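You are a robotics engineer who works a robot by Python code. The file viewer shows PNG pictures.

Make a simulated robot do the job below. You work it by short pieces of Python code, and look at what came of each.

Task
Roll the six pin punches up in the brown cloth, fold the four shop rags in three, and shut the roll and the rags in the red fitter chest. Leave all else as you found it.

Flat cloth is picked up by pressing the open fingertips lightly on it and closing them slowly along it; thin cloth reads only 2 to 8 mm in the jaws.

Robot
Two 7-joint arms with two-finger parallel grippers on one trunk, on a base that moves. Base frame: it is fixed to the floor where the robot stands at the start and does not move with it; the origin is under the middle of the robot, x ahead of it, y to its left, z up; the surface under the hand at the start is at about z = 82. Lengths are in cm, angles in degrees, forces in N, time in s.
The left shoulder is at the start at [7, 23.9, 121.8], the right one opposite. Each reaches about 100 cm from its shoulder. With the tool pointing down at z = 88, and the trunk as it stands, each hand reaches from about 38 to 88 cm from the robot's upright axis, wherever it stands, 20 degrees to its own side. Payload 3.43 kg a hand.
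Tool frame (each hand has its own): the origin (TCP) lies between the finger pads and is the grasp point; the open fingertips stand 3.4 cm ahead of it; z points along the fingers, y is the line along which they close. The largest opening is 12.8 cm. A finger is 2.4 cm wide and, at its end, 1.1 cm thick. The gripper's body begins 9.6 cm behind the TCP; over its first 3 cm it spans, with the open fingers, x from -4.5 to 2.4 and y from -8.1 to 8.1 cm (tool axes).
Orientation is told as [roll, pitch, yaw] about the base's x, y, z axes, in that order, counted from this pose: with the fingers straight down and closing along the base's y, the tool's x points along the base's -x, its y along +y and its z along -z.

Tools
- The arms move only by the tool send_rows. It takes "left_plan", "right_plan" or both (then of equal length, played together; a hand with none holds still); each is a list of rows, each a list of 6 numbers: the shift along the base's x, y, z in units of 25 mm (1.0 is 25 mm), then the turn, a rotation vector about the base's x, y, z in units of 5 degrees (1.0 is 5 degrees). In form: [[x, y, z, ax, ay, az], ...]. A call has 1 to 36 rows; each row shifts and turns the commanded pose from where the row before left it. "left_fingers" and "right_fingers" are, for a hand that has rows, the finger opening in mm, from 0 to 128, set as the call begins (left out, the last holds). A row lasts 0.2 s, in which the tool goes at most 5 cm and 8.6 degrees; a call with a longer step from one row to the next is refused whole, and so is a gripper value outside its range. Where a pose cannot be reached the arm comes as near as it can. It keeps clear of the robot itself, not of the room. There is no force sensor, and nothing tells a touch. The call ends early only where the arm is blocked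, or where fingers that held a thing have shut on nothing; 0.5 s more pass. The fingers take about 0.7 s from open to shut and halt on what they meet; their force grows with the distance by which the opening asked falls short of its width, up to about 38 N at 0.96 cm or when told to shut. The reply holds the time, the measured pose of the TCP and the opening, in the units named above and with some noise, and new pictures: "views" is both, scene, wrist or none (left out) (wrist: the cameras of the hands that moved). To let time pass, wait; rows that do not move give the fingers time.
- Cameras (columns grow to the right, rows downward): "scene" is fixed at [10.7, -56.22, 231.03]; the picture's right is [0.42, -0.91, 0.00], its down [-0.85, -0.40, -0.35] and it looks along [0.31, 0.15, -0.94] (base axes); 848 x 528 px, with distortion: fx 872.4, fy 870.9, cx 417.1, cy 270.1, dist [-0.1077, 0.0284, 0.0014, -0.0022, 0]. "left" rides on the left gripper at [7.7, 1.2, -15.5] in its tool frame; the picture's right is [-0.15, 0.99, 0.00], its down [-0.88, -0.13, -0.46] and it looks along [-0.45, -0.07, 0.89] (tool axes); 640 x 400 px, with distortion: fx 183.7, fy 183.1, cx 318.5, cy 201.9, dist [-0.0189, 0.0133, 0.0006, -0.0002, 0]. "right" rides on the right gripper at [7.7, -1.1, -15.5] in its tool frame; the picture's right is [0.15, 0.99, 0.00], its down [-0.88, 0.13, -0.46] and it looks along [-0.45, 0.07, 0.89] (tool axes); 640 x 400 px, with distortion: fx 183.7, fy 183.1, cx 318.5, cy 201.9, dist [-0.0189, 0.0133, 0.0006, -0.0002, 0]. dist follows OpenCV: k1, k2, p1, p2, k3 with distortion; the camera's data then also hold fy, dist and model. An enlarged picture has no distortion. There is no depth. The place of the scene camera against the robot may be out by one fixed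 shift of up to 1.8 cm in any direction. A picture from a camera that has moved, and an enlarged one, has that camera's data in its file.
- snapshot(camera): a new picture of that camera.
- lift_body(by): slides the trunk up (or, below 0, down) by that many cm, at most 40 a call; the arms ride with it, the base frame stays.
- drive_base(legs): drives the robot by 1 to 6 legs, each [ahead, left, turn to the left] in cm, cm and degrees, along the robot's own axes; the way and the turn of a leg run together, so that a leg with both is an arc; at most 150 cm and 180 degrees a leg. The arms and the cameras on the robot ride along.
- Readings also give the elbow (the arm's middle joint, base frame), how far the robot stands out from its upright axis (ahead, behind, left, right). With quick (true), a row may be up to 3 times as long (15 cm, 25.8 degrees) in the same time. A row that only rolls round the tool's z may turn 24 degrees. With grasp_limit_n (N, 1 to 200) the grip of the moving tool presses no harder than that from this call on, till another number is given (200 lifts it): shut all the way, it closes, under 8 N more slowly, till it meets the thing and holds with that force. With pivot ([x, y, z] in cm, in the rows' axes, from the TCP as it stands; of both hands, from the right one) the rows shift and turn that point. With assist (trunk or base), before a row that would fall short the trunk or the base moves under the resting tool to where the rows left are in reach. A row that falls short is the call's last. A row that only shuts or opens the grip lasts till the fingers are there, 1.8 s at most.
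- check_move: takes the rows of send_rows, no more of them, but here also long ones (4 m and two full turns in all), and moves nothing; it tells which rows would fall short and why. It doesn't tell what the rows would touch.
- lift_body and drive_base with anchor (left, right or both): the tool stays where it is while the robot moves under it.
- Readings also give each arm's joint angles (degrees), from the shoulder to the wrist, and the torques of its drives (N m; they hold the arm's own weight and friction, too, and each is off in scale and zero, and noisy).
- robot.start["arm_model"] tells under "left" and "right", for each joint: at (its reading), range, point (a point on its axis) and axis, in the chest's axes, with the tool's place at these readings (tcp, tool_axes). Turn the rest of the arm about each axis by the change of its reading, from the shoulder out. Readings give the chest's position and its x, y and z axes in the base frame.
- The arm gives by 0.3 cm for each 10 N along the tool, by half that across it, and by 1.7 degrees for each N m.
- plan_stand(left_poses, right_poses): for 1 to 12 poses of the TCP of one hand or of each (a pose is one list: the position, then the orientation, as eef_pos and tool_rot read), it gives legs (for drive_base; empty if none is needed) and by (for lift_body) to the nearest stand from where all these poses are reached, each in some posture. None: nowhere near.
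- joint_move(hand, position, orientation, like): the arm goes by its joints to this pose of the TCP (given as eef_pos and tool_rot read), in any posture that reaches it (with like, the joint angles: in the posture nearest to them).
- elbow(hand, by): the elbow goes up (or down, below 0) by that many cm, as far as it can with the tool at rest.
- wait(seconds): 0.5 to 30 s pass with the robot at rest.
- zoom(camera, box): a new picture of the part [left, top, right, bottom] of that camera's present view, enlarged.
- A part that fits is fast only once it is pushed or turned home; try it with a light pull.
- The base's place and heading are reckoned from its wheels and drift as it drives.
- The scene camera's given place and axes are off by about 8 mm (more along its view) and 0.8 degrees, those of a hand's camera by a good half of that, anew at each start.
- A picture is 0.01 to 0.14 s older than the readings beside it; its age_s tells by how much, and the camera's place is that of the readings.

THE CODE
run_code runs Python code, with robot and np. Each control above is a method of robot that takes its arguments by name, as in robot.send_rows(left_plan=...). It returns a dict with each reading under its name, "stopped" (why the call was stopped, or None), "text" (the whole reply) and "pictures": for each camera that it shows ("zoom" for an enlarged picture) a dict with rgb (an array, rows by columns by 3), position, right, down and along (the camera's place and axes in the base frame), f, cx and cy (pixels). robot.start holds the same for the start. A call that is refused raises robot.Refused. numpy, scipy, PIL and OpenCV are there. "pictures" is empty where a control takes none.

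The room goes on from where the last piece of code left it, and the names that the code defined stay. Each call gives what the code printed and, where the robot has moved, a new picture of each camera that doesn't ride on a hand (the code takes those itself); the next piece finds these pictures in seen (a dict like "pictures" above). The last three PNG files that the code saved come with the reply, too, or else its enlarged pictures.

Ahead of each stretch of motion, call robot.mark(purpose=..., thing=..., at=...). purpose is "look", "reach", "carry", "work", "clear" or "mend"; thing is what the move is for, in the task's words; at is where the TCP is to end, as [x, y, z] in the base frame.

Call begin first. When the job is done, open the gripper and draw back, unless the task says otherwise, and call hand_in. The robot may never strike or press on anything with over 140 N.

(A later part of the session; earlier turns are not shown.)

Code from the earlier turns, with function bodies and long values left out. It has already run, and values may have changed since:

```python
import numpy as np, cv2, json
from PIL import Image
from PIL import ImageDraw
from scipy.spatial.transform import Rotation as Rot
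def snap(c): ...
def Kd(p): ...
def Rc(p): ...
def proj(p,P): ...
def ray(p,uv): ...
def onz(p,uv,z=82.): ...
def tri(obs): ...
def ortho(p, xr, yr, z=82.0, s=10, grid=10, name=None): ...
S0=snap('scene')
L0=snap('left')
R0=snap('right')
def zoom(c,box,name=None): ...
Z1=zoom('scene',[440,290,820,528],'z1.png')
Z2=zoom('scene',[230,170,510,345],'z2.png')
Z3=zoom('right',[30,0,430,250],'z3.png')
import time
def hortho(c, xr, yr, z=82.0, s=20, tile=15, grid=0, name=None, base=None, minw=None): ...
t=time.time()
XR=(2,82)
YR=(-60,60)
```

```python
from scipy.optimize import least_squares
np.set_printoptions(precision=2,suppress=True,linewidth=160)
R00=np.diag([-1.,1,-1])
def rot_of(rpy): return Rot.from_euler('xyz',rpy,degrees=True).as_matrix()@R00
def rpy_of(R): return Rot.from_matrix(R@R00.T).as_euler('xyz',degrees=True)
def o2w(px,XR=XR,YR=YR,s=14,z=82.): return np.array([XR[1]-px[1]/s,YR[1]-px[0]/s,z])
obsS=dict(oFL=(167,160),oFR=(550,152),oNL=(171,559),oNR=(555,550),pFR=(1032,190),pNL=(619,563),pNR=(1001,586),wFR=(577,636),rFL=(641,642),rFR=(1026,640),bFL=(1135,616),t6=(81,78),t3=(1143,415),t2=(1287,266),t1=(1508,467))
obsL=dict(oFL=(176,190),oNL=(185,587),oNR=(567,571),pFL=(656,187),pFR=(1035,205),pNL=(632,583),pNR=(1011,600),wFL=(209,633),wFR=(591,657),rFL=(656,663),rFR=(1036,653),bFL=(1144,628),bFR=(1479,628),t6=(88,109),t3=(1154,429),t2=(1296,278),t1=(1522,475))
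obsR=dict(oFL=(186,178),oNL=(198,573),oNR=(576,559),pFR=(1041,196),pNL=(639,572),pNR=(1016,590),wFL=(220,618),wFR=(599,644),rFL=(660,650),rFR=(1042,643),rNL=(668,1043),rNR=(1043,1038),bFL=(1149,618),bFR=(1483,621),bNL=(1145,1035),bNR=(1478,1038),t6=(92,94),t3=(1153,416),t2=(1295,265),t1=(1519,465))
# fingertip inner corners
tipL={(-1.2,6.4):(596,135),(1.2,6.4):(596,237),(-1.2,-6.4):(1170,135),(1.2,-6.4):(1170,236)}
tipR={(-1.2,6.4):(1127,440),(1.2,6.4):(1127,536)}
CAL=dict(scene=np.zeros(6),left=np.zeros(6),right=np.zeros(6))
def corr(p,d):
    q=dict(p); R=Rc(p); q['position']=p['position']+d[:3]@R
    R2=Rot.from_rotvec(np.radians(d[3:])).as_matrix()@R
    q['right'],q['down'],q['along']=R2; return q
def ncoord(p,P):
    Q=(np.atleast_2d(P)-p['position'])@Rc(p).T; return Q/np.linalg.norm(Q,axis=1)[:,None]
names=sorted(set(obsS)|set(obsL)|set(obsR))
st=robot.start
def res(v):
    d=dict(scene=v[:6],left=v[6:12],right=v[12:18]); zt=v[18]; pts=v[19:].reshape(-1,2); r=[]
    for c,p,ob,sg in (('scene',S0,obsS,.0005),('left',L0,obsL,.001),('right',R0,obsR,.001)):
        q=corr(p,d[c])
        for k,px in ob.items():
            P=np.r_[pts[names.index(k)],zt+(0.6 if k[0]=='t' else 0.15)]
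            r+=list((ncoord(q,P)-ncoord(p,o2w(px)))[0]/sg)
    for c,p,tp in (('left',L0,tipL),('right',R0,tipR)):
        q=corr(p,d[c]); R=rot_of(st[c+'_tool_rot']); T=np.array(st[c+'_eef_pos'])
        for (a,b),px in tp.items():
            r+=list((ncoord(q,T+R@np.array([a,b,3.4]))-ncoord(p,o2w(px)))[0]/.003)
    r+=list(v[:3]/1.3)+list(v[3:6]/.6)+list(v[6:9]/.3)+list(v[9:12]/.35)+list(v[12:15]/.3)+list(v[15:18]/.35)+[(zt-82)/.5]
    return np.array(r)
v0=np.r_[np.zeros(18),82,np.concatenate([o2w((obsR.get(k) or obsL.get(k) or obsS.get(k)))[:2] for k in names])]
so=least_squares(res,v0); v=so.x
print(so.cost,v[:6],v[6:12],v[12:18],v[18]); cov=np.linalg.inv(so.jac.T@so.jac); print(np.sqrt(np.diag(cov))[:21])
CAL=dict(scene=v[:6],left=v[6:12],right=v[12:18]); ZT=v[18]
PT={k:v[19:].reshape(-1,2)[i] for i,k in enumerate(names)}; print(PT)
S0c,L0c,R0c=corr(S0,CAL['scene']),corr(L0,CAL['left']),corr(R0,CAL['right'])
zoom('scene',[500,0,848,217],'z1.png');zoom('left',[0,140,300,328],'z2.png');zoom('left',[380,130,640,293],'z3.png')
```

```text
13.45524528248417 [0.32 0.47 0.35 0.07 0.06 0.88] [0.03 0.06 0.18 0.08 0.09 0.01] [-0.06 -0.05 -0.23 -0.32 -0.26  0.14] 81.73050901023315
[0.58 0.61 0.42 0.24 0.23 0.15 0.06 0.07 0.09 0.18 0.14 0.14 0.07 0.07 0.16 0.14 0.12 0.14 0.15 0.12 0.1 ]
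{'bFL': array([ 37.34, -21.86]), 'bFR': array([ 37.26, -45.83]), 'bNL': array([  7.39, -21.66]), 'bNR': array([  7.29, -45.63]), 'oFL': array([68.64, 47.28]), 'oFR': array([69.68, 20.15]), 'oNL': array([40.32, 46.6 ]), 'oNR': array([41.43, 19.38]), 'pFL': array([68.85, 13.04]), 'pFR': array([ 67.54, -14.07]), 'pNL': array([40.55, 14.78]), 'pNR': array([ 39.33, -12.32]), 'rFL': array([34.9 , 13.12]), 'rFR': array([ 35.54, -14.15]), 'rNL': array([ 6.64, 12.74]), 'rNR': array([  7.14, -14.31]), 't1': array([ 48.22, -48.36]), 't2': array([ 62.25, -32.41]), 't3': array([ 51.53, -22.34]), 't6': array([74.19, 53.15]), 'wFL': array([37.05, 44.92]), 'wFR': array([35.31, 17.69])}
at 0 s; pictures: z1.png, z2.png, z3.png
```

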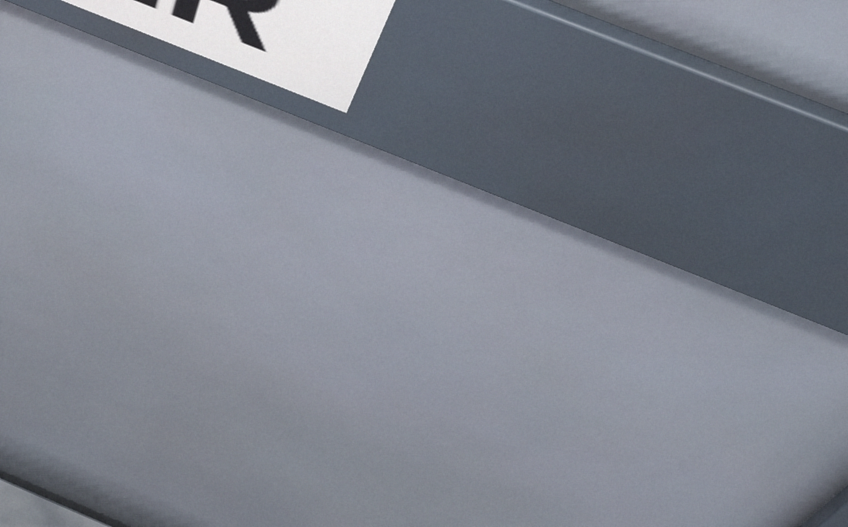

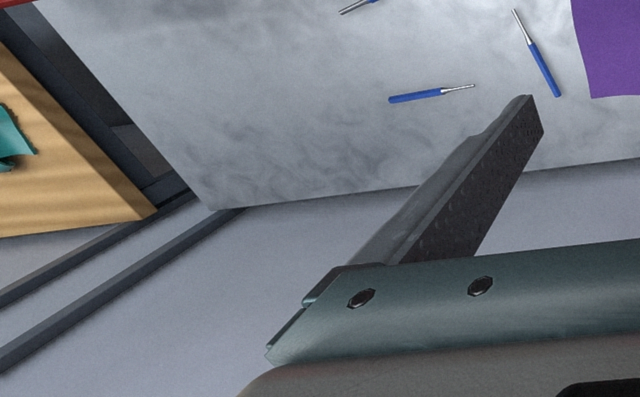

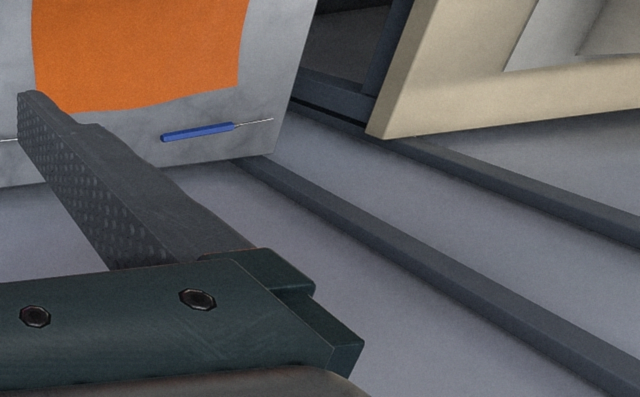

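```python
Z1c=corr(Z1,CAL['scene']);Z3c=corr(Z3,CAL['right'])
print('box rear-left top',tri([(Z1c,(68,249)),(Z3c,(376,272))]))
print('box rear-right top',tri([(Z1c,(550,476)),(Z3c,(122,238))]))
print('lid BL',tri([(Z1c,(70,239)),(Z3c,(376,277))]))
def onplane(p,uv,ax,val):
    v=ray(p,uv); t=(val-p['position'][ax])/v[:,ax]; return p['position']+v*t[:,None]
print('lid TR',onplane(Z1c,(747,354),1,-91.0),'TL',onplane(Z1c,(134,73),1,-52.9))
for z in (90,92,94): print(z,onz(Z3c,[(385,27),(376,272),(122,238)],z))
print('floor',onz(Z3c,[(381,58),(374,251),(183,226),(131,9)],82.2))
# wall posts: planes through two cameras
def line_plane(p,uv1,uv2):
    a,b=ray(p,[uv1,uv2]); n=np.cross(a,b); return n/np.linalg.norm(n),p['position']
def vert_xy(items):
    A=[];b=[]
    for p,u1,u2 in items:
        v=ray(p,[u1,u2]); d=v[:,:2]/np.linalg.norm(v[:,:2],axis=1)[:,None]; print(d)
        d=d.mean(0); n=np.array([-d[1],d[0]]); A.append(n); b.append(n@p['position'][:2])
    return np.linalg.lstsq(np.array(A),np.array(b),rcond=None)[0]
print('right post inner edge',vert_xy([(S0c,(1490/2,606/2),(1696/2,418/2)),(L0c,(243/2,480/2),(0,630/2))]))
print('left post inner edge',vert_xy([(R0c,(1000/2,570/2),(1280/2,790/2)),(L0c,(932/2,396/2),(1280/2,603/2))]))
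Z4=zoom('scene',[690,240,848,340],'z1.png')
Z5=zoom('left',[60,205,170,274],'z2.png')
Z6=zoom('right',[340,0,640,188],'z3.png')
```

```text
box rear-left top (array([ 39.28, -52.9 ,  92.47]), [array([ 0. , -0.1]), array([-0. , -0.1])])
box rear-right top (array([ 39.3 , -90.65,  93.36]), [array([ 0.4, -1.1]), array([-0.2, -0.6])])
lid BL (array([ 39.9 , -52.74,  93.1 ]), [array([ 0. , -0.1]), array([-0. , -0.1])])
lid TR [[ 44.11 -91.   123.67]] TL [[ 44.14 -52.9  123.7 ]]
90 [[  8.52 -53.46  90.  ]
 [ 40.15 -53.42  90.  ]
 [ 40.58 -94.2   90.  ]]
92 [[  9.13 -53.03  92.  ]
 [ 39.45 -52.99  92.  ]
 [ 39.87 -92.09  92.  ]]
94 [[  9.75 -52.61  94.  ]
 [ 38.75 -52.57  94.  ]
 [ 39.16 -89.98  94.  ]]
floor [[  9.66 -55.53  82.2 ]
 [ 38.7  -55.6   82.2 ]
 [ 39.36 -90.61  82.2 ]
 [  9.77 -90.23  82.2 ]]
[[ 0.9  -0.43]
 [ 0.9  -0.43]]
[[ 0.38 -0.92]
 [ 0.38 -0.92]]
right post inner edge [ 82.47 -91.01]
[[0.53 0.85]
 [0.51 0.86]]
[[0.6  0.8 ]
 [0.61 0.8 ]]
left post inner edge [70.62 35.  ]
at 0 s; pictures: z1.png, z2.png, z3.png
```

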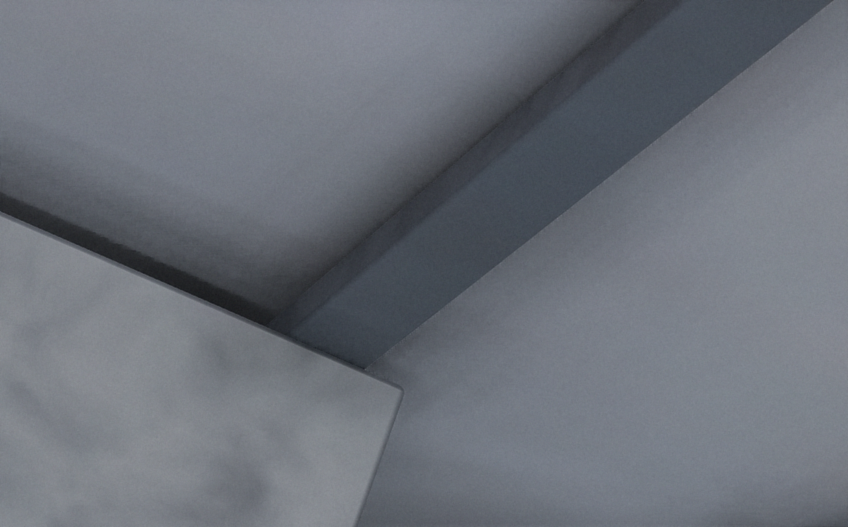

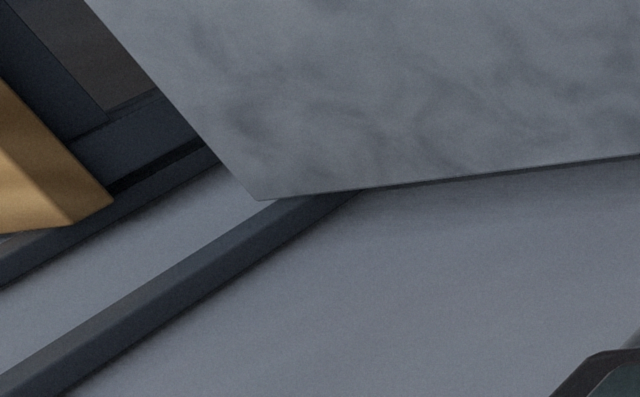

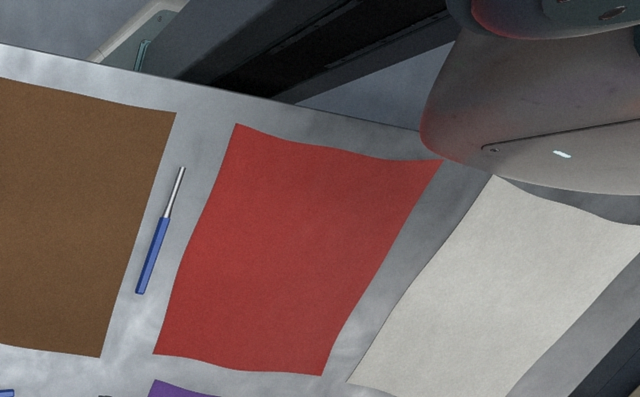

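```python
AM=robot.start['arm_model']
def fk(h,q,chest=None,axes=None):
    m=AM[h]; R=np.eye(3); t=np.zeros(3); pts=[]; axs=[]
    for i in range(7):
        p=np.array(m['point'][i]); a=np.array(m['axis'][i]); a=a/np.linalg.norm(a)
        pts.append(R@p+t); axs.append(R@a)
        Ri=Rot.from_rotvec(a*np.radians(q[i]-m['at'][i])).as_matrix()
        t=R@(p-Ri@p)+t; R=R@Ri
    tcp=R@np.array(m['tcp'])+t; Rt=R@np.array(m['tool_axes']).T
    pts=np.array(pts);axs=np.array(axs)
    if chest is not None:
        A=np.eye(3) if axes is None else np.array(axes).T
        return A@tcp+chest,A@Rt,pts@A.T+chest,axs@A.T
    return tcp,Rt,pts,axs
for h in ('left','right'):
    T,R,P,A=fk(h,st[h+'_joint angles'],np.array(st['chest position']),st['chest axes']); print(T,rpy_of(R),P[3])
    print(fk(h,[0,0,0,0,0,0,0])[2],fk(h,[0,0,0,0,0,0,0])[1])
def yawtilt(yaw,lean=(0,0)):
    # lean=(a,b): fingers point toward +x by a deg, toward +y by b deg
    return Rot.from_rotvec(np.radians([lean[1],-lean[0],0])).as_matrix()@Rot.from_euler('z',yaw,degrees=True).as_matrix()@R00
def row(p0,R0,p1,R1):
    return list((np.array(p1)-np.array(p0))/2.5)+list(np.degrees(Rot.from_matrix(R1@R0.T).as_rotvec())/5)
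CUR={h:(np.array(st[h+'_eef_pos']),rot_of(st[h+'_tool_rot'])) for h in ('left','right')}
def chk(h,wps):
    p,R=CUR[h]; rows=[]
    for p1,R1 in wps: rows.append([float(x) for x in row(p,R,p1,R1)]); p,R=p1,R1
    try: r=robot.check_move(**{h+'_plan':rows})
    except robot.Refused as e: print('refused',e); return
    return r
r=chk('left',[((70,43,100),yawtilt(-90,(10,0))),((74,43,85.4),yawtilt(-90,(10,0))),((60,20,100),yawtilt(-90)),((45,-20,100),yawtilt(-90)),((29,-34,100),yawtilt(-90)),((29,-34,86),yawtilt(-90))])
print(r['text']); print([k for k in r])
```

```text
[ 51.88  -0.36 126.84] [-0.19 -0.1  -0.04] [ 43.87  31.6  142.48]
[[  6.66  16.52   0.03]
 [  6.66  24.13   0.02]
 [  6.69  24.11 -12.84]
 [ 10.04  24.07 -42.81]
 [  6.81  24.05 -53.6 ]
 [  6.87  24.01 -76.48]
 [  6.89  24.01 -81.98]] [[-1. -0.  0.]
 [-0.  1. -0.]
 [-0. -0. -1.]]
[ 30.87 -41.73 122.87] [0.11 0.   0.04] [  1.75 -58.95 146.15]
[[  6.66 -16.14   0.08]
 [  6.66 -23.76   0.09]
 [  6.69 -23.78 -12.76]
 [ 10.05 -23.83 -42.74]
 [  6.82 -23.84 -53.52]
 [  6.88 -23.88 -76.41]
 [  6.9  -23.89 -81.91]] [[-1.  0.  0.]
 [ 0.  1. -0.]
 [-0. -0. -1.]]
left hand would fall short: row 1, 2, 3, 4, 5, 6 (row 1: joint 7 at its end (1 is at the shoulder); short by 23.3 cm and 39.0 degrees; no clear posture reaches the last pose from here; it does with the base -7.1 cm ahead and -7.1 to the left; it does with the tool turned by [-30.0, 0.0, 0.0] degrees about the base axes; with assist the robot looks for a place from which the rows are in reach)
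['stopped', 'text', 'left hand would fall short', 'pictures']
at 0 s; pictures: scene
```

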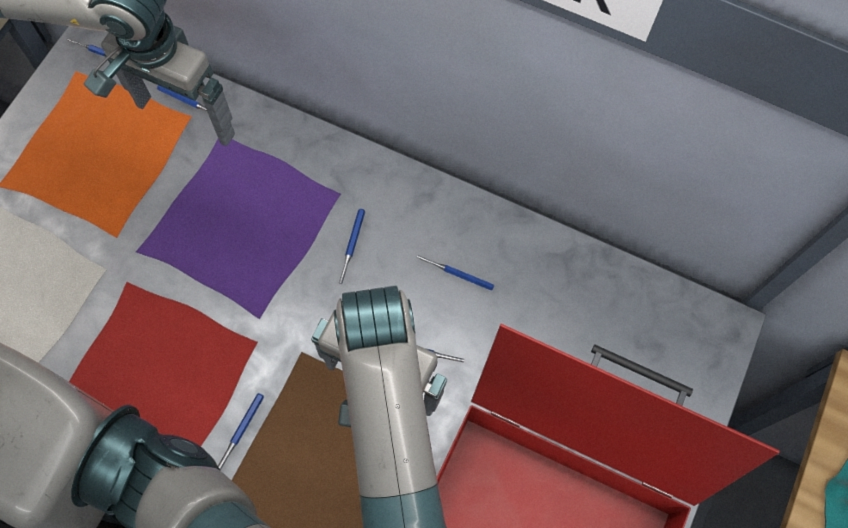

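```python
RNG=np.array(AM['left']['range'],float)
def rodr(a,th):
    K=np.array([[0,-a[2],a[1]],[a[2],0,-a[0]],[-a[1],a[0],0]]); return np.eye(3)+np.sin(th)*K+(1-np.cos(th))*K@K
_M={h:dict(p=np.array(AM[h]['point']),a=np.array(AM[h]['axis'])/np.linalg.norm(AM[h]['axis'],axis=1)[:,None],at=np.array(AM[h]['at']),tcp=np.array(AM[h]['tcp'])+np.array([.37,-.17,-.18]),Rt=Rot.from_matrix(np.array(AM[h]['tool_axes']).T).as_matrix()) for h in AM}
def fk2(h,q,base):
    m=_M[h]; c=np.radians(base[3]) if len(base)>3 else 0
    R=np.array([[np.cos(c),-np.sin(c),0],[np.sin(c),np.cos(c),0],[0,0,1]]); t=np.array(base[:3],float); pts=[];axs=[]
    for i in range(7):
        p=m['p'][i];a=m['a'][i]; pts.append(R@p+t);axs.append(R@a)
        Ri=rodr(a,np.radians(q[i]-m['at'][i])); t=R@(p-Ri@p)+t; R=R@Ri
    return R@m['tcp']+t,R@m['Rt'],np.array(pts),np.array(axs)
def ik(h,q,p,R,base,it=40,lim=4,null=0.):
    q=np.array(q,float)
    for k in range(it):
        T,Rt,P,A=fk2(h,q,base); e=np.r_[(np.array(p)-T),20*Rot.from_matrix(R@Rt.T).as_rotvec()]
        if np.linalg.norm(e)<.02 and (null==0 or k>it-8): break
        J=np.r_[np.cross(A,T-P).T,20*A.T]; W=np.ones(7)
        for _ in range(3):
            Jw=J*W; Ji=Jw.T@np.linalg.inv(Jw@Jw.T+1.0*np.eye(6)); dq=W*(Ji@e)
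            if null and k<it-8:
                u=(q-RNG.mean(1))/(np.ptp(RNG,axis=1)/2); dq+=W*((np.eye(7)-Ji@Jw)@(-null*u**5*W))
            dq=np.degrees(dq); dq*=min(1,15/max(1e-9,abs(dq).max()))
            bad=((q+dq<RNG[:,0]+lim)&(dq<0))|((q+dq>RNG[:,1]-lim)&(dq>0))
            if not (bad&(W>0)).any(): break
            W[bad]=0
        q=np.clip(q+dq,RNG[:,0]+min(lim,0),RNG[:,1])
    T,Rt,P,A=fk2(h,q,base)
    return q,np.linalg.norm(np.array(p)-T),np.degrees(np.linalg.norm(Rot.from_matrix(R@Rt.T).as_rotvec())),P
def follow(h,q,wps,base,null=0.,verbose=True):
    T,Rt,_,_=fk2(h,q,base); out=[]
    for p,R in wps:
        p=np.array(p,float); rv=Rot.from_matrix(R@Rt.T).as_rotvec(); n=int(max(1,np.linalg.norm(p-T)/4,np.degrees(np.linalg.norm(rv))/8))
        for i in range(1,n+1):
            q,ep,er,P=ik(h,q,T+(p-T)*i/n,Rot.from_rotvec(rv*i/n).as_matrix()@Rt,base,it=14 if null else 30,null=null); out.append((q,P))
        if verbose: print(p,'q',np.round(q),'err %.1f %.1f'%(ep,er),'elbow',np.round(P[3]),'wrist',np.round(P[5]))
        T,Rt=p,R
    return q,out
B0=(0.34,-.19,121.75)
qL=np.array(st['left_joint angles']);qR=np.array(st['right_joint angles'])
print('left yaw+90');follow('left',qL,[((70,43,100),yawtilt(90,(10,0))),((74.7,43,85.4),yawtilt(90,(10,0))),((60,20,100),yawtilt(90)),((45,-10,100),yawtilt(90)),((29,-20,86),yawtilt(90))],B0,null=.3)
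print('left yaw-90');follow('left',qL,[((70,43,100),yawtilt(-90,(10,0))),((74.7,43,85.4),yawtilt(-90,(10,0))),((60,20,100),yawtilt(-90)),((45,-10,100),yawtilt(-90)),((29,-20,86),yawtilt(-90))],B0,null=.3)
print('right +90');follow('right',qR,[((46,-38,100),yawtilt(90)),((46,-38,85.4),yawtilt(90)),((63,-42,85.4),yawtilt(90)),((29,-34,86),yawtilt(90))],B0,null=.3)
print('right -90');follow('right',qR,[((46,-38,100),yawtilt(-90)),((46,-38,85.4),yawtilt(-90)),((63,-42,85.4),yawtilt(-90)),((29,-34,86),yawtilt(-90))],B0,null=.3);
```

```text
left yaw+90
[ 70.  43. 100.] q [ 95.  54. -96.  84. -92.  80. -60.] err 0.0 0.0 elbow [ 35.  57. 124.] wrist [ 66.  43. 123.]
[74.7 43.  85.4] q [ 80.  46. -92.  68. -97.  69. -66.] err 0.0 0.0 elbow [ 39.  52. 116.] wrist [ 70.  43. 109.]
[ 60.  20. 100.] q [ 98.  39. -98. 103. -85.  86. -26.] err 0.0 0.0 elbow [ 42.  48. 126.] wrist [ 60.  20. 124.]
[ 45. -10. 100.] q [ 102.    2. -100.  107.  -81.   78.   13.] err 0.0 0.0 elbow [ 49.  23. 130.] wrist [ 45. -10. 124.]
[ 29. -20.  86.] q [  83.  -18. -105.  108. -100.   80.   37.] err 0.0 0.0 elbow [ 46.   8. 116.] wrist [ 29. -20. 110.]
left yaw-90
[ 70.  43. 100.] q [ 116.   51. -139.  114. -137.   55. -159.] err 5.7 41.7 elbow [ 34.  56. 132.] wrist [ 53.  34. 115.]
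[74.7 43.  85.4] q [  97.   50. -139.   92. -157.   25. -159.] err 3.5 35.6 elbow [ 36.  55. 123.] wrist [ 57.  43. 100.]
[ 60.  20. 100.] q [ 124.   28. -139.  125. -107.   52. -159.] err 3.9 25.9 elbow [ 40.  42. 142.] wrist [ 48.  17. 120.]
[ 45. -10. 100.] q [ 100.    4.  -97.  108.  -83.   81. -167.] err 0.0 0.0 elbow [ 49.  24. 129.] wrist [ 45. -10. 124.]
[ 29. -20.  86.] q [  85.  -17. -106.  109.  -99.   78. -142.] err 0.0 0.0 elbow [ 47.   8. 117.] wrist [ 29. -20. 110.]
right +90
[ 46. -38. 100.] q [-38. 123.  24. 126. 102. -61. -40.] err 0.0 0.0 elbow [ 24. -59. 140.] wrist [ 46. -38. 124.]
[ 46.  -38.   85.4] q [-57. 130.  18. 122.  85. -41. -29.] err 0.0 0.0 elbow [ 32. -56. 135.] wrist [ 46. -38. 109.]
[ 63.  -42.   85.4] q [-62. 142.  17.  93. 122. -36. -66.] err 1.6 3.3 elbow [ 39. -50. 135.] wrist [ 61. -43. 110.]
[ 29. -34.  86.] q [-55. 126.   9. 137.  80. -39. -23.] err 3.4 11.5 elbow [ 30. -58. 134.] wrist [ 36. -38. 108.]
right -90
[ 46. -38. 100.] q [-36. 127.  20. 126. 104. -56. 140.] err 0.0 0.0 elbow [ 25. -57. 142.] wrist [ 46. -38. 124.]
[ 46.  -38.   85.4] q [-58. 130.  20. 122.  84. -43. 152.] err 0.0 0.0 elbow [ 33. -56. 134.] wrist [ 46. -38. 109.]
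[ 63.  -42.   85.4] q [-61. 137.  21.  96. 113. -37. 120.] err 2.8 6.2 elbow [ 36. -52. 135.] wrist [ 59. -43. 111.]
[ 29. -34.  86.] q [-54. 141.  -0. 137.  77. -23. 166.] err 3.5 11.5 elbow [ 36. -51. 139.] wrist [ 36. -37. 108.]
at 0 s; pictures: none, as the robot has not moved
```

```python
Z4c=corr(Z4,CAL['scene']);Z5c=corr(Z5,CAL['left'])
print('panel/post',vert_xy([(Z4c,(275,318),(636,0)),(Z5c,(362,190),(65,397))]))
print('post front outer',vert_xy([(Z4c,(365,368),(830,2)),(Z5c,(278,199),(0,372))]))
print('table corner',tri([(Z4c,(403,389)),(Z5c,(259,200))]))
print(onplane(Z4c,[(275,318),(0,192)],0,82.5))
Z7=zoom('scene',[60,0,290,143],'z1.png')
Z8=zoom('scene',[290,270,470,440],'z2.png')
hortho('left',(66,80),(10,56),z=82.4,s=35,tile=16,name='z3.png',grid=2,base=L0c);
```

```text
[[ 0.91 -0.43]
 [ 0.91 -0.42]]
[[ 0.38 -0.92]
 [ 0.38 -0.92]]
panel/post [ 82.37 -90.32]
[[ 0.89 -0.46]
 [ 0.89 -0.46]]
[[ 0.36 -0.93]
 [ 0.36 -0.93]]
post front outer [ 80.42 -93.16]
table corner (array([ 80.35, -94.62,  81.17]), [array([ 0.5, -0.5]), array([ 0.1, -0.4])])
[[ 82.5  -90.45  77.74]
 [ 82.5  -79.68  78.27]]
at 0 s; pictures: z1.png, z2.png, z3.png
```

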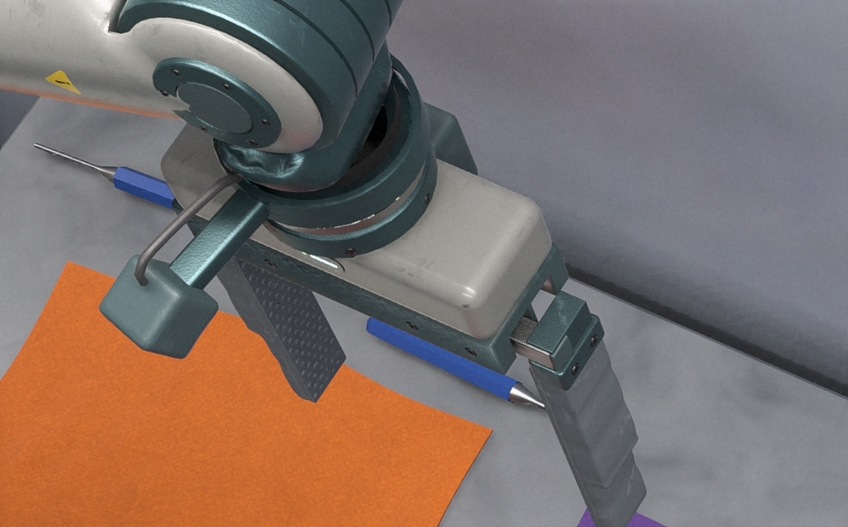

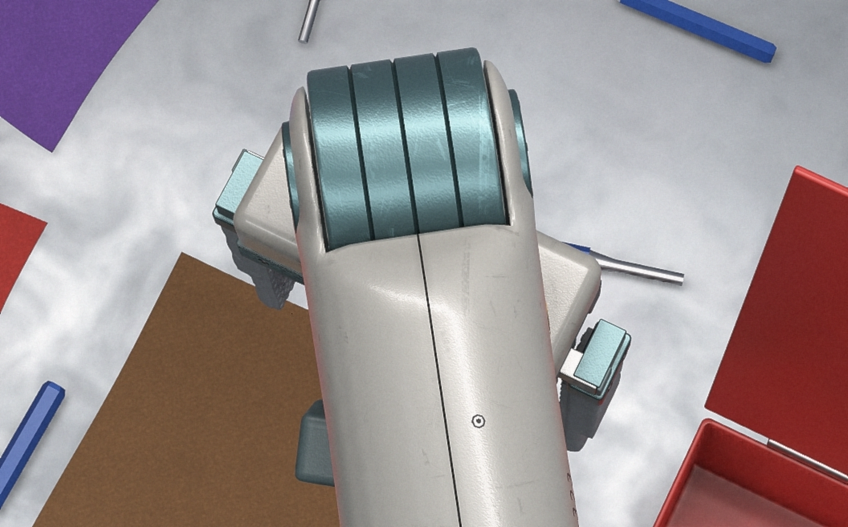

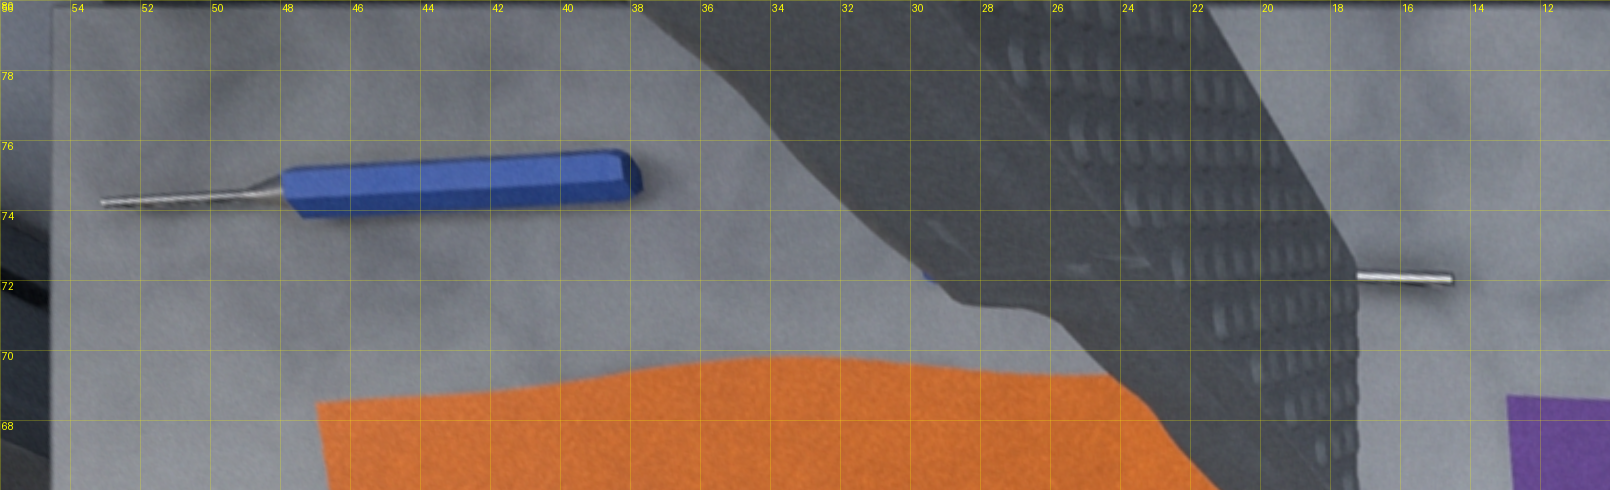

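```python
LAST=robot.start; LOG=[]
def meas(h,r=None):
    r=r or LAST; return np.array(r[h+'_eef_pos'],float),rot_of(r[h+'_tool_rot'])
def interp(a,b,u):
    rv=Rot.from_matrix(b[1]@a[1].T).as_rotvec(); return a[0]+(b[0]-a[0])*u,Rot.from_rotvec(rv*u).as_matrix()@a[1]
def plan(segs,smooth=1.5):
    # segs: list of dict(left=(p,R),right=(p,R),v=cm per row,w=deg per row,n=rows)
    hands=[h for h in ('left','right') if any(h in s for s in segs)]
    keys={h:[CUR[h]] for h in hands}; ts=[0.]
    for s in segs:
        d=1e-3
        for h in hands:
            a=keys[h][-1]; b=(np.array(s[h][0],float),s[h][1]) if h in s else a; keys[h].append(b)
            d=max(d,np.linalg.norm(b[0]-a[0])/s.get('v',4.5),np.degrees(np.linalg.norm(Rot.from_matrix(b[1]@a[1].T).as_rotvec()))/s.get('w',8.))
        ts.append(ts[-1]+max(d,s.get('n',0)))
    ts=np.array(ts); N=int(np.ceil(ts[-1]+smooth-1e-6)); k=(ts[-1]+smooth)/N
    def at(h,t):
        t=np.clip(t,0,ts[-1]); i=min(np.searchsorted(ts,t,side='right')-1,len(ts)-2)
        return interp(keys[h][i],keys[h][i+1],(t-ts[i])/(ts[i+1]-ts[i]))
    poses={}
    for h in hands:
        L=[]
        for j in range(1,N+1):
            ss=[at(h,j*k-u) for u in np.linspace(0,smooth,7)]
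            L.append((np.mean([s[0] for s in ss],0),Rot.from_matrix([s[1] for s in ss]).mean().as_matrix()))
        poses[h]=L
    return poses
def torows(poses,i0=0,i1=None):
    out={}
    for h,L in poses.items():
        prev=CUR[h]; rows=[]
        for b in L[i0:i1]: rows.append([round(float(x),4) for x in row(*prev,*b)]); prev=b
        out[h+'_plan']=rows
    return out
def show(r,hands=('left','right')):
    for h in hands:
        p,R=meas(h,r)
        print(h,p,np.array(r[h+'_tool_rot']),'gap',r[h+'_finger_gap'],'dev',p-CUR[h][0],'%.1f'%np.degrees(np.linalg.norm(Rot.from_matrix(R@CUR[h][1].T).as_rotvec())),'q',np.round(r[h+'_joint angles']).astype(int),'elb',r[h+'_elbow'])
    print('t',r['time_s'],'stopped',r['stopped'],'base',r['robot x, y, heading'],'chest z',r['chest position'][2],{k:v for k,v in r.items() if k not in robot.start})
def play(poses,lf=None,rf=None,quiet=False,**kw):
    global LAST
    N=len(next(iter(poses.values())))
    for i0 in range(0,N,36):
        a=torows(poses,i0,i0+36)
        if lf is not None: a['left_fingers']=float(lf)
        if rf is not None: a['right_fingers']=float(rf)
        r=robot.send_rows(**a,**kw); LAST=r; LOG.append({k:v for k,v in r.items() if k!='pictures'})
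        for h in poses: CUR[h]=poses[h][min(i0+35,N-1)]
        if r['stopped']:
            show(r,list(poses)); print(r['text'])
            for h in poses: CUR[h]=meas(h)
            raise RuntimeError('stopped: '+str(r['stopped']))
    if not quiet: show(r,list(poses))
    return r
def go(segs,lf=None,rf=None,smooth=1.5,**kw): return play(plan(segs,smooth),lf,rf,**kw)
def check(segs):
    hands=[h for h in ('left','right') if any(h in s for s in segs)]; poses={h:[] for h in hands}
    for s in segs:
        for h in hands: poses[h].append((np.array(s[h][0],float),s[h][1]) if h in s else (poses[h][-1] if poses[h] else CUR[h]))
    r=robot.check_move(**torows(poses)); print(r['text']); return r
def grip(lf=None,rf=None,n=1,**kw):
    return play({h:[CUR[h]]*n for h,f in (('left',lf),('right',rf)) if f is not None},lf,rf,**kw)
def cam(c): return corr(snap(c),CAL[c])
def base4(r=None):
    r=r or LAST; return (*r['chest position'],r['robot x, y, heading'][2])
def tip2tcp(tip,R): return np.array(tip,float)-3.4*R[:,2]
R6=yawtilt(93,(7,0)); g6=tip2tcp((74.72,43.3,82.1),R6); print(g6)
check([dict(left=(g6+[-1,0,7],R6)),dict(left=(g6,R6)),dict(left=(g6+[-4,-3,10],R6))])
off=np.array([2,25,0])
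for nm,p,yaw in (('place',(26.5,-35.3,85.5),90),('P4',(22,-19.2,85.3),0),('P4',(22,-19.2,85.3),180),('P2',(62.4,-42,85.3),90),('P1',(46,-39,85.3),103),('P5',(72.3,24.5,85.3),88)):
    p=np.array(p)+off; R=yawtilt(yaw)
    print(nm,end=' ');check([dict(left=((50,0,105),yawtilt(min(yaw,90)))),dict(left=(p+[0,0,10],R)),dict(left=(p,R))])
```

```text
[74.31 43.3  85.47]
every row is in reach
place every row is in reach
P4 left hand would fall short: row 2, 3 (row 2: joint 4 at its end (1 is at the shoulder); short by 7.9 cm and 0.0 degrees; the last pose is in reach with the trunk moved by 10.0 cm; with assist the robot looks for a place from which the rows are in reach)
P4 left hand would fall short: row 2, 3 (row 2: joint 4 at its end (1 is at the shoulder); short by 7.9 cm and 24.0 degrees; the last pose is in reach with the trunk moved by 10.0 cm; with assist the robot looks for a place from which the rows are in reach)
P2 every row is in reach
P1 every row is in reach
P5 every row is in reach
at 0 s; pictures: scene
```

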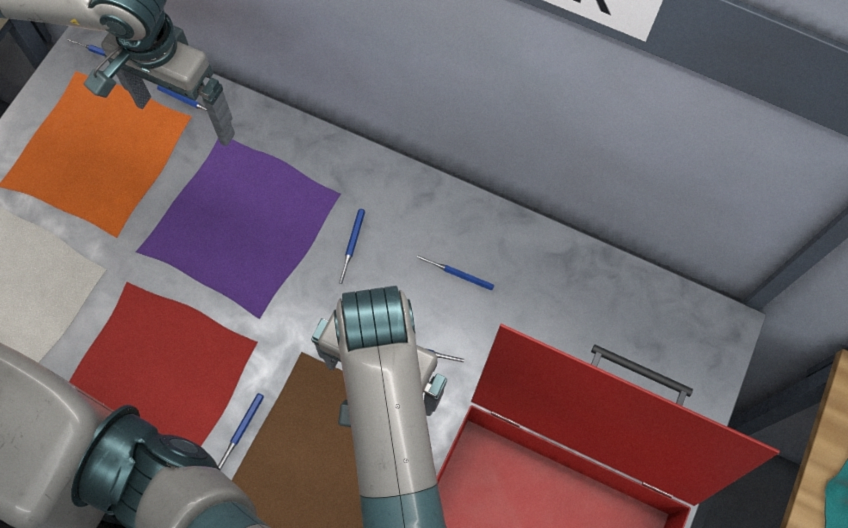

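```python
robot.mark(purpose='reach',thing='pin punch',at=[float(x) for x in g6])
go([dict(left=((70,38,99),R6)),dict(left=(g6+[-.6,0,5],R6),v=3.5)],lf=30)
L1=cam('left')
hortho('left',(66,82),(30,56),z=82.4,s=40,tile=13,name='a.png',grid=2,base=L1)
Image.fromarray(L1['rgb']).resize((1280,800)).save('b.png')
```

```text
left [73.54 43.39 90.56] [-7.   0.2 93. ] gap 3.04 dev [-0.17  0.09  0.09] 0.2 q [  91   47 -105   70  -88   70  -64] elb [38.7, 52.9, 121.4]
t 4.6 stopped None base [-0.05, 0.29, 0.0] chest z 121.72 {"left joints allow a turn about the tool's z of": [100.0, -230.0]}
at 5 s; pictures: scene, a.png, b.png
```

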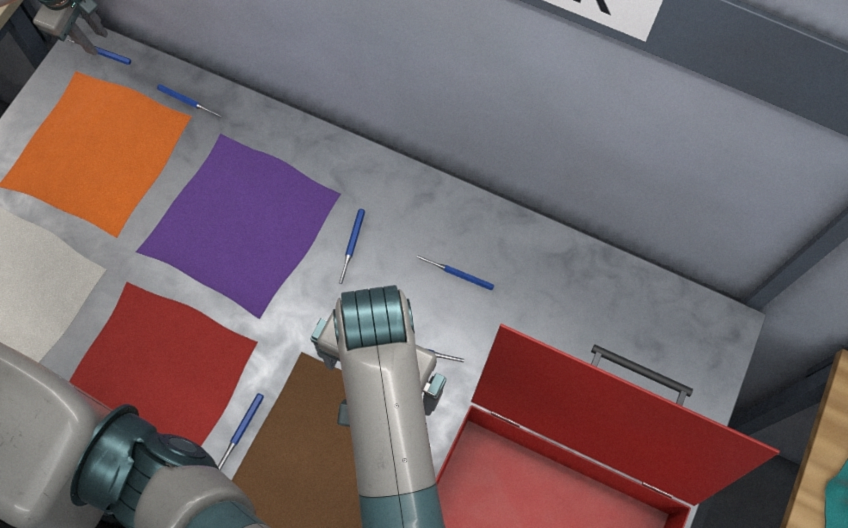

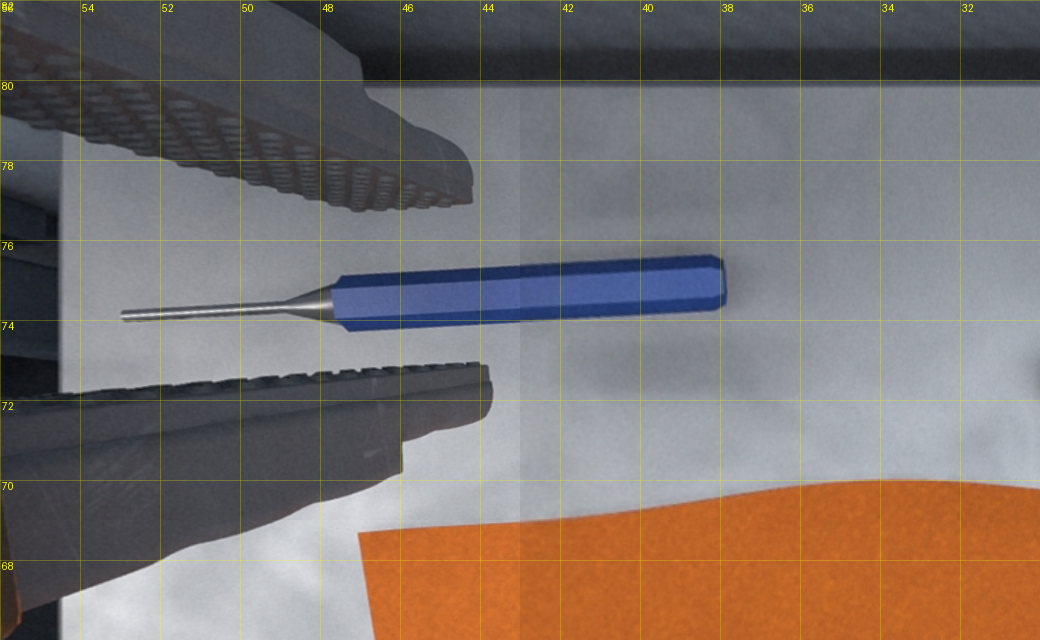

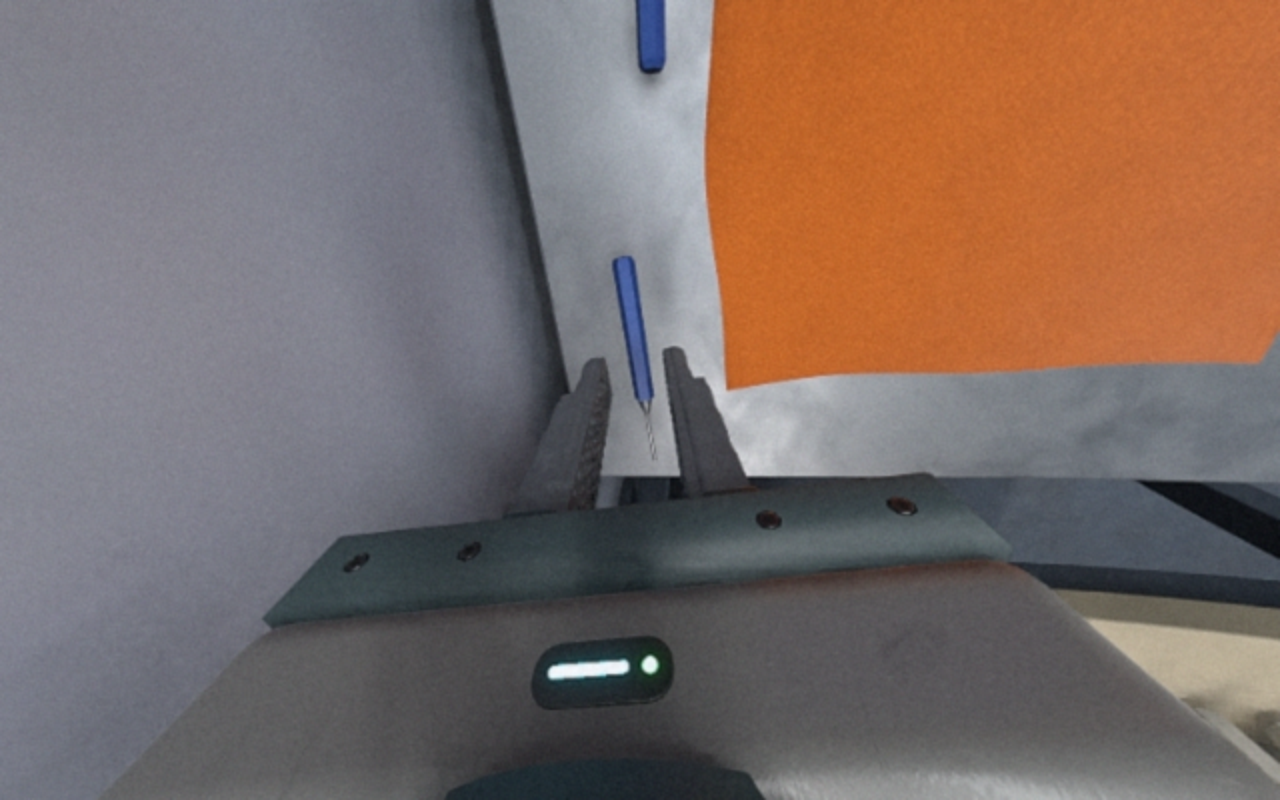

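```python
def tri_o(items):
    return tri([(p,proj(p,P)[0]) for p,P in items])
print(tri_o([(L1,(82-533/40,56-358/40,82.4)),(L0c,(80-403/35,56-317/35,82.4)),(R0c,onz(R0c,proj(R0,o2w((186,178))))[0])]))
print(tri_o([(L1,(82-533/40,56-358/40,82.4)),(L0c,(80-403/35,56-317/35,82.4))]))
print(tri_o([(L1,(82-316/40,56-121/40,82.4)),(L0c,(80-203/35,56-101/35,82.4))]))
hortho('left',(36,74),(8,52),z=82.,s=30,tile=20,name='a.png',grid=2,base=L1);
```

```text
(array([68.64, 47.32, 81.87]), [array([-0.1,  0.1]), array([-0.1, -0.1]), array([0. , 0.1])])
(array([68.64, 47.23, 82.03]), [array([-0., -0.]), array([-0.,  0.])])
(array([74.05, 52.79, 82.72]), [array([0.1, 0.2]), array([-0.2,  0. ])])
at 5 s; pictures: a.png
```

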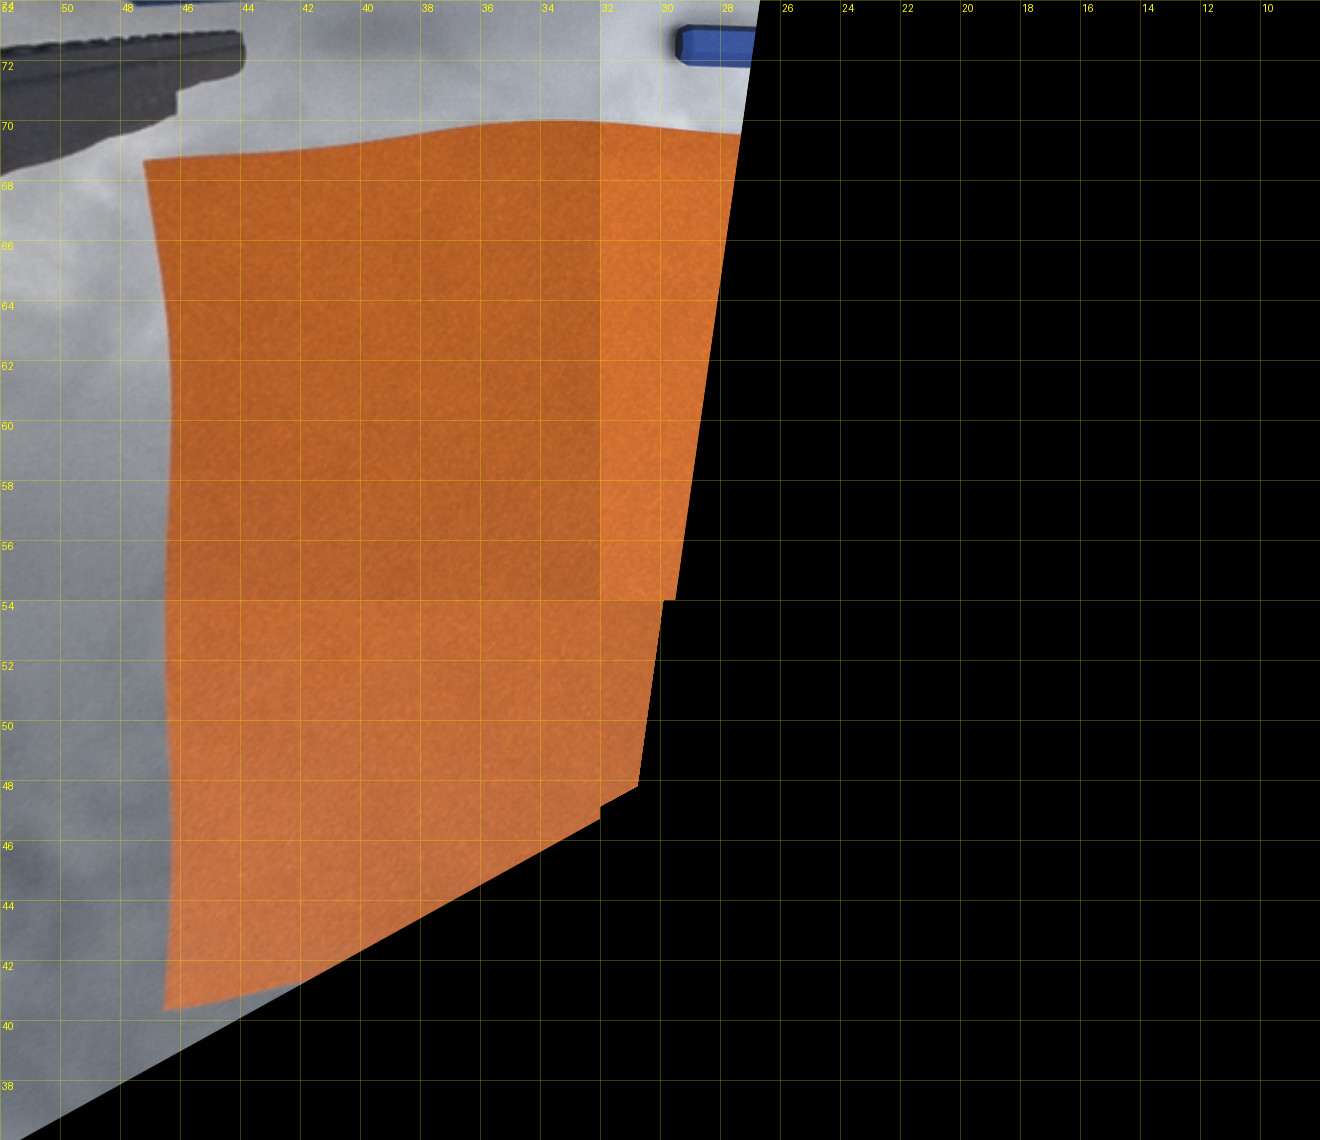

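```python
g6=tip2tcp((74.7,43.2,82.1),R6)
r=go([dict(left=(g6,R6),v=2.0)],smooth=1.5); print(LOG[-2]['left_joint torques'],r['left_joint torques'])
r=grip(lf=0,grasp_limit_n=25); print(r['left_joint torques'])
zoom('left',[250,100,390,250],'a.png');
```

```text
left [74.11 43.27 85.66] [-6.9  0.2 93. ] gap 3.04 dev [-0.18  0.07  0.19] 0.2 q [  86   45 -105   66  -88   67  -65] elb [39.6, 51.8, 118.8]
t 6.0 stopped None base [-0.05, 0.29, 0.0] chest z 121.73 {"left joints allow a turn about the tool's z of": [100.0, -240.0]}
[26.97, 0.53, 9.34, -1.36, -0.16, 0.03, 0.2] [26.44, 0.96, 8.92, -1.64, -0.09, -0.15, 0.1]
left [74.15 43.33 85.55] [-6.7  0.2 93. ] gap 1.31 dev [-0.14  0.13  0.08] 0.3 q [  86   44 -104   65  -88   67  -65] elb [39.7, 51.6, 118.7]
t 7.4 stopped None base [-0.05, 0.29, 0.0] chest z 121.72 {"left joints allow a turn about the tool's z of": [100.0, -240.0]}
[27.04, 0.84, 8.8, -1.17, -0.11, -0.06, 0.16]
at 7 s; pictures: scene, a.png
```

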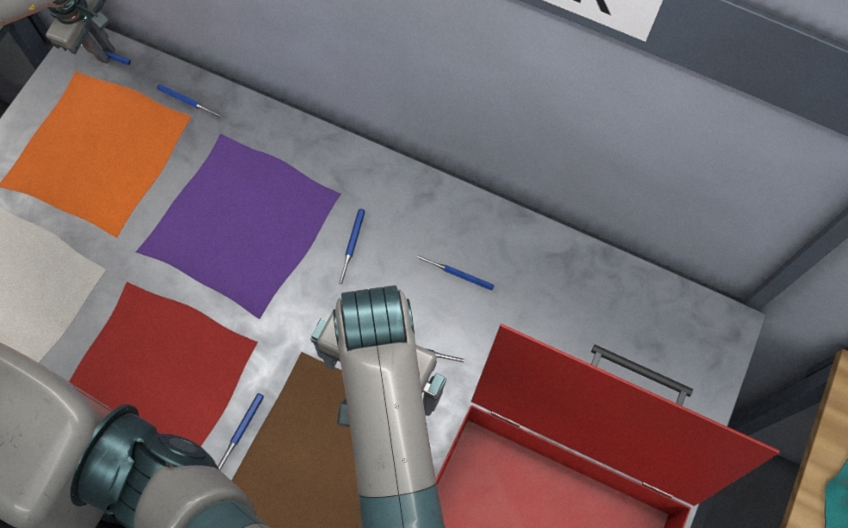

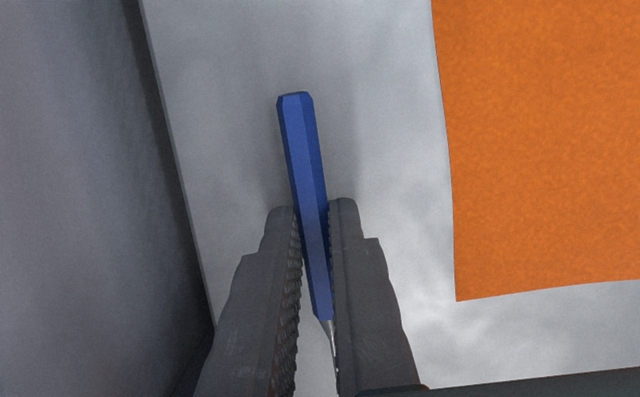

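```python
def drive(legs,**kw):
    global LAST
    b0=np.array(LAST['robot x, y, heading']); r=robot.drive_base(legs=legs,**kw); LAST=r; LOG.append({k:v for k,v in r.items() if k!='pictures'})
    for h in CUR: CUR[h]=meas(h)
    show(r); return r
R90=yawtilt(90)
robot.mark(purpose='carry',thing='pin punch',at=[28,-35.3,85.6])
go([dict(left=(g6+[-1,-.5,5],R6),v=3),dict(left=((60,27,96),R90)),dict(left=((30,-10,94),R90))])
drive([[-2,-25,0]])
```

```text
left [29.85 -9.94 94.16] [ 0.2  0.  90.1] gap 1.31 dev [-0.15  0.06  0.16] 0.2 q [  95   -5 -100  127  -93   78   42] elb [49.3, 17.0, 124.7]
t 11.8 stopped None base [-0.05, 0.29, 0.0] chest z 121.66 {"left joints allow a turn about the tool's z of": [210.0, -130.0]}
left [ 27.78 -35.07  94.17] [ 0.2  0.1 90.1] gap 1.31 dev [0. 0. 0.] 0.0 q [  95   -5 -100  127  -93   78   42] elb [47.2, -8.2, 124.7]
right [ 29.15 -66.99 122.71] [0.3 0.2 0.1] gap 12.8 dev [0. 0. 0.] 0.0 q [ 20 125   4 131 132 -87  35] elb [-0.3, -84.1, 146.1]
t 14.5 stopped None base [-1.85, -25.19, 0.1] chest z 121.66 {}
at 15 s; pictures: scene
```

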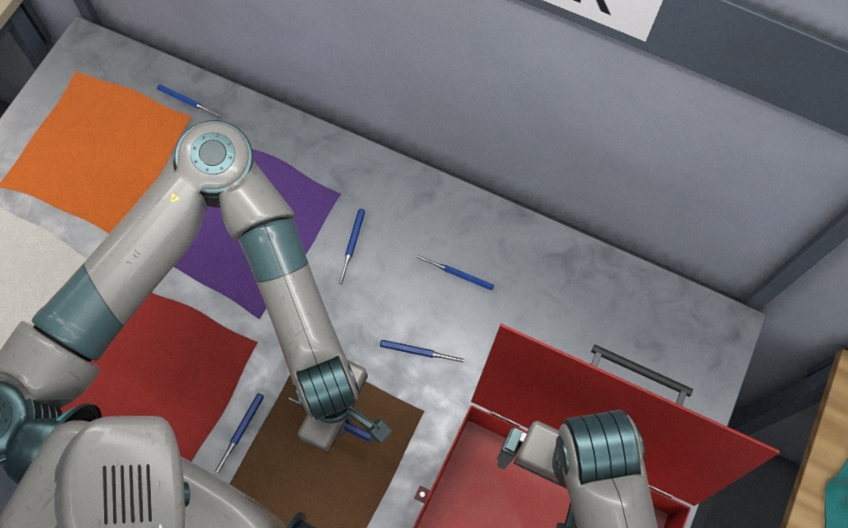

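```python
L2=cam('left'); R2=cam('right')
hortho('left',(2,70),(-50,16),z=82.,s=16,tile=23,name='a.png',grid=5,base=L2)
hortho('right',(2,70),(-50,16),z=82.,s=16,tile=23,name='b.png',grid=5,base=R2)
zoom('left',[250,100,390,250],'c.png');
```

```text
at 15 s; pictures: a.png, b.png, c.png
```

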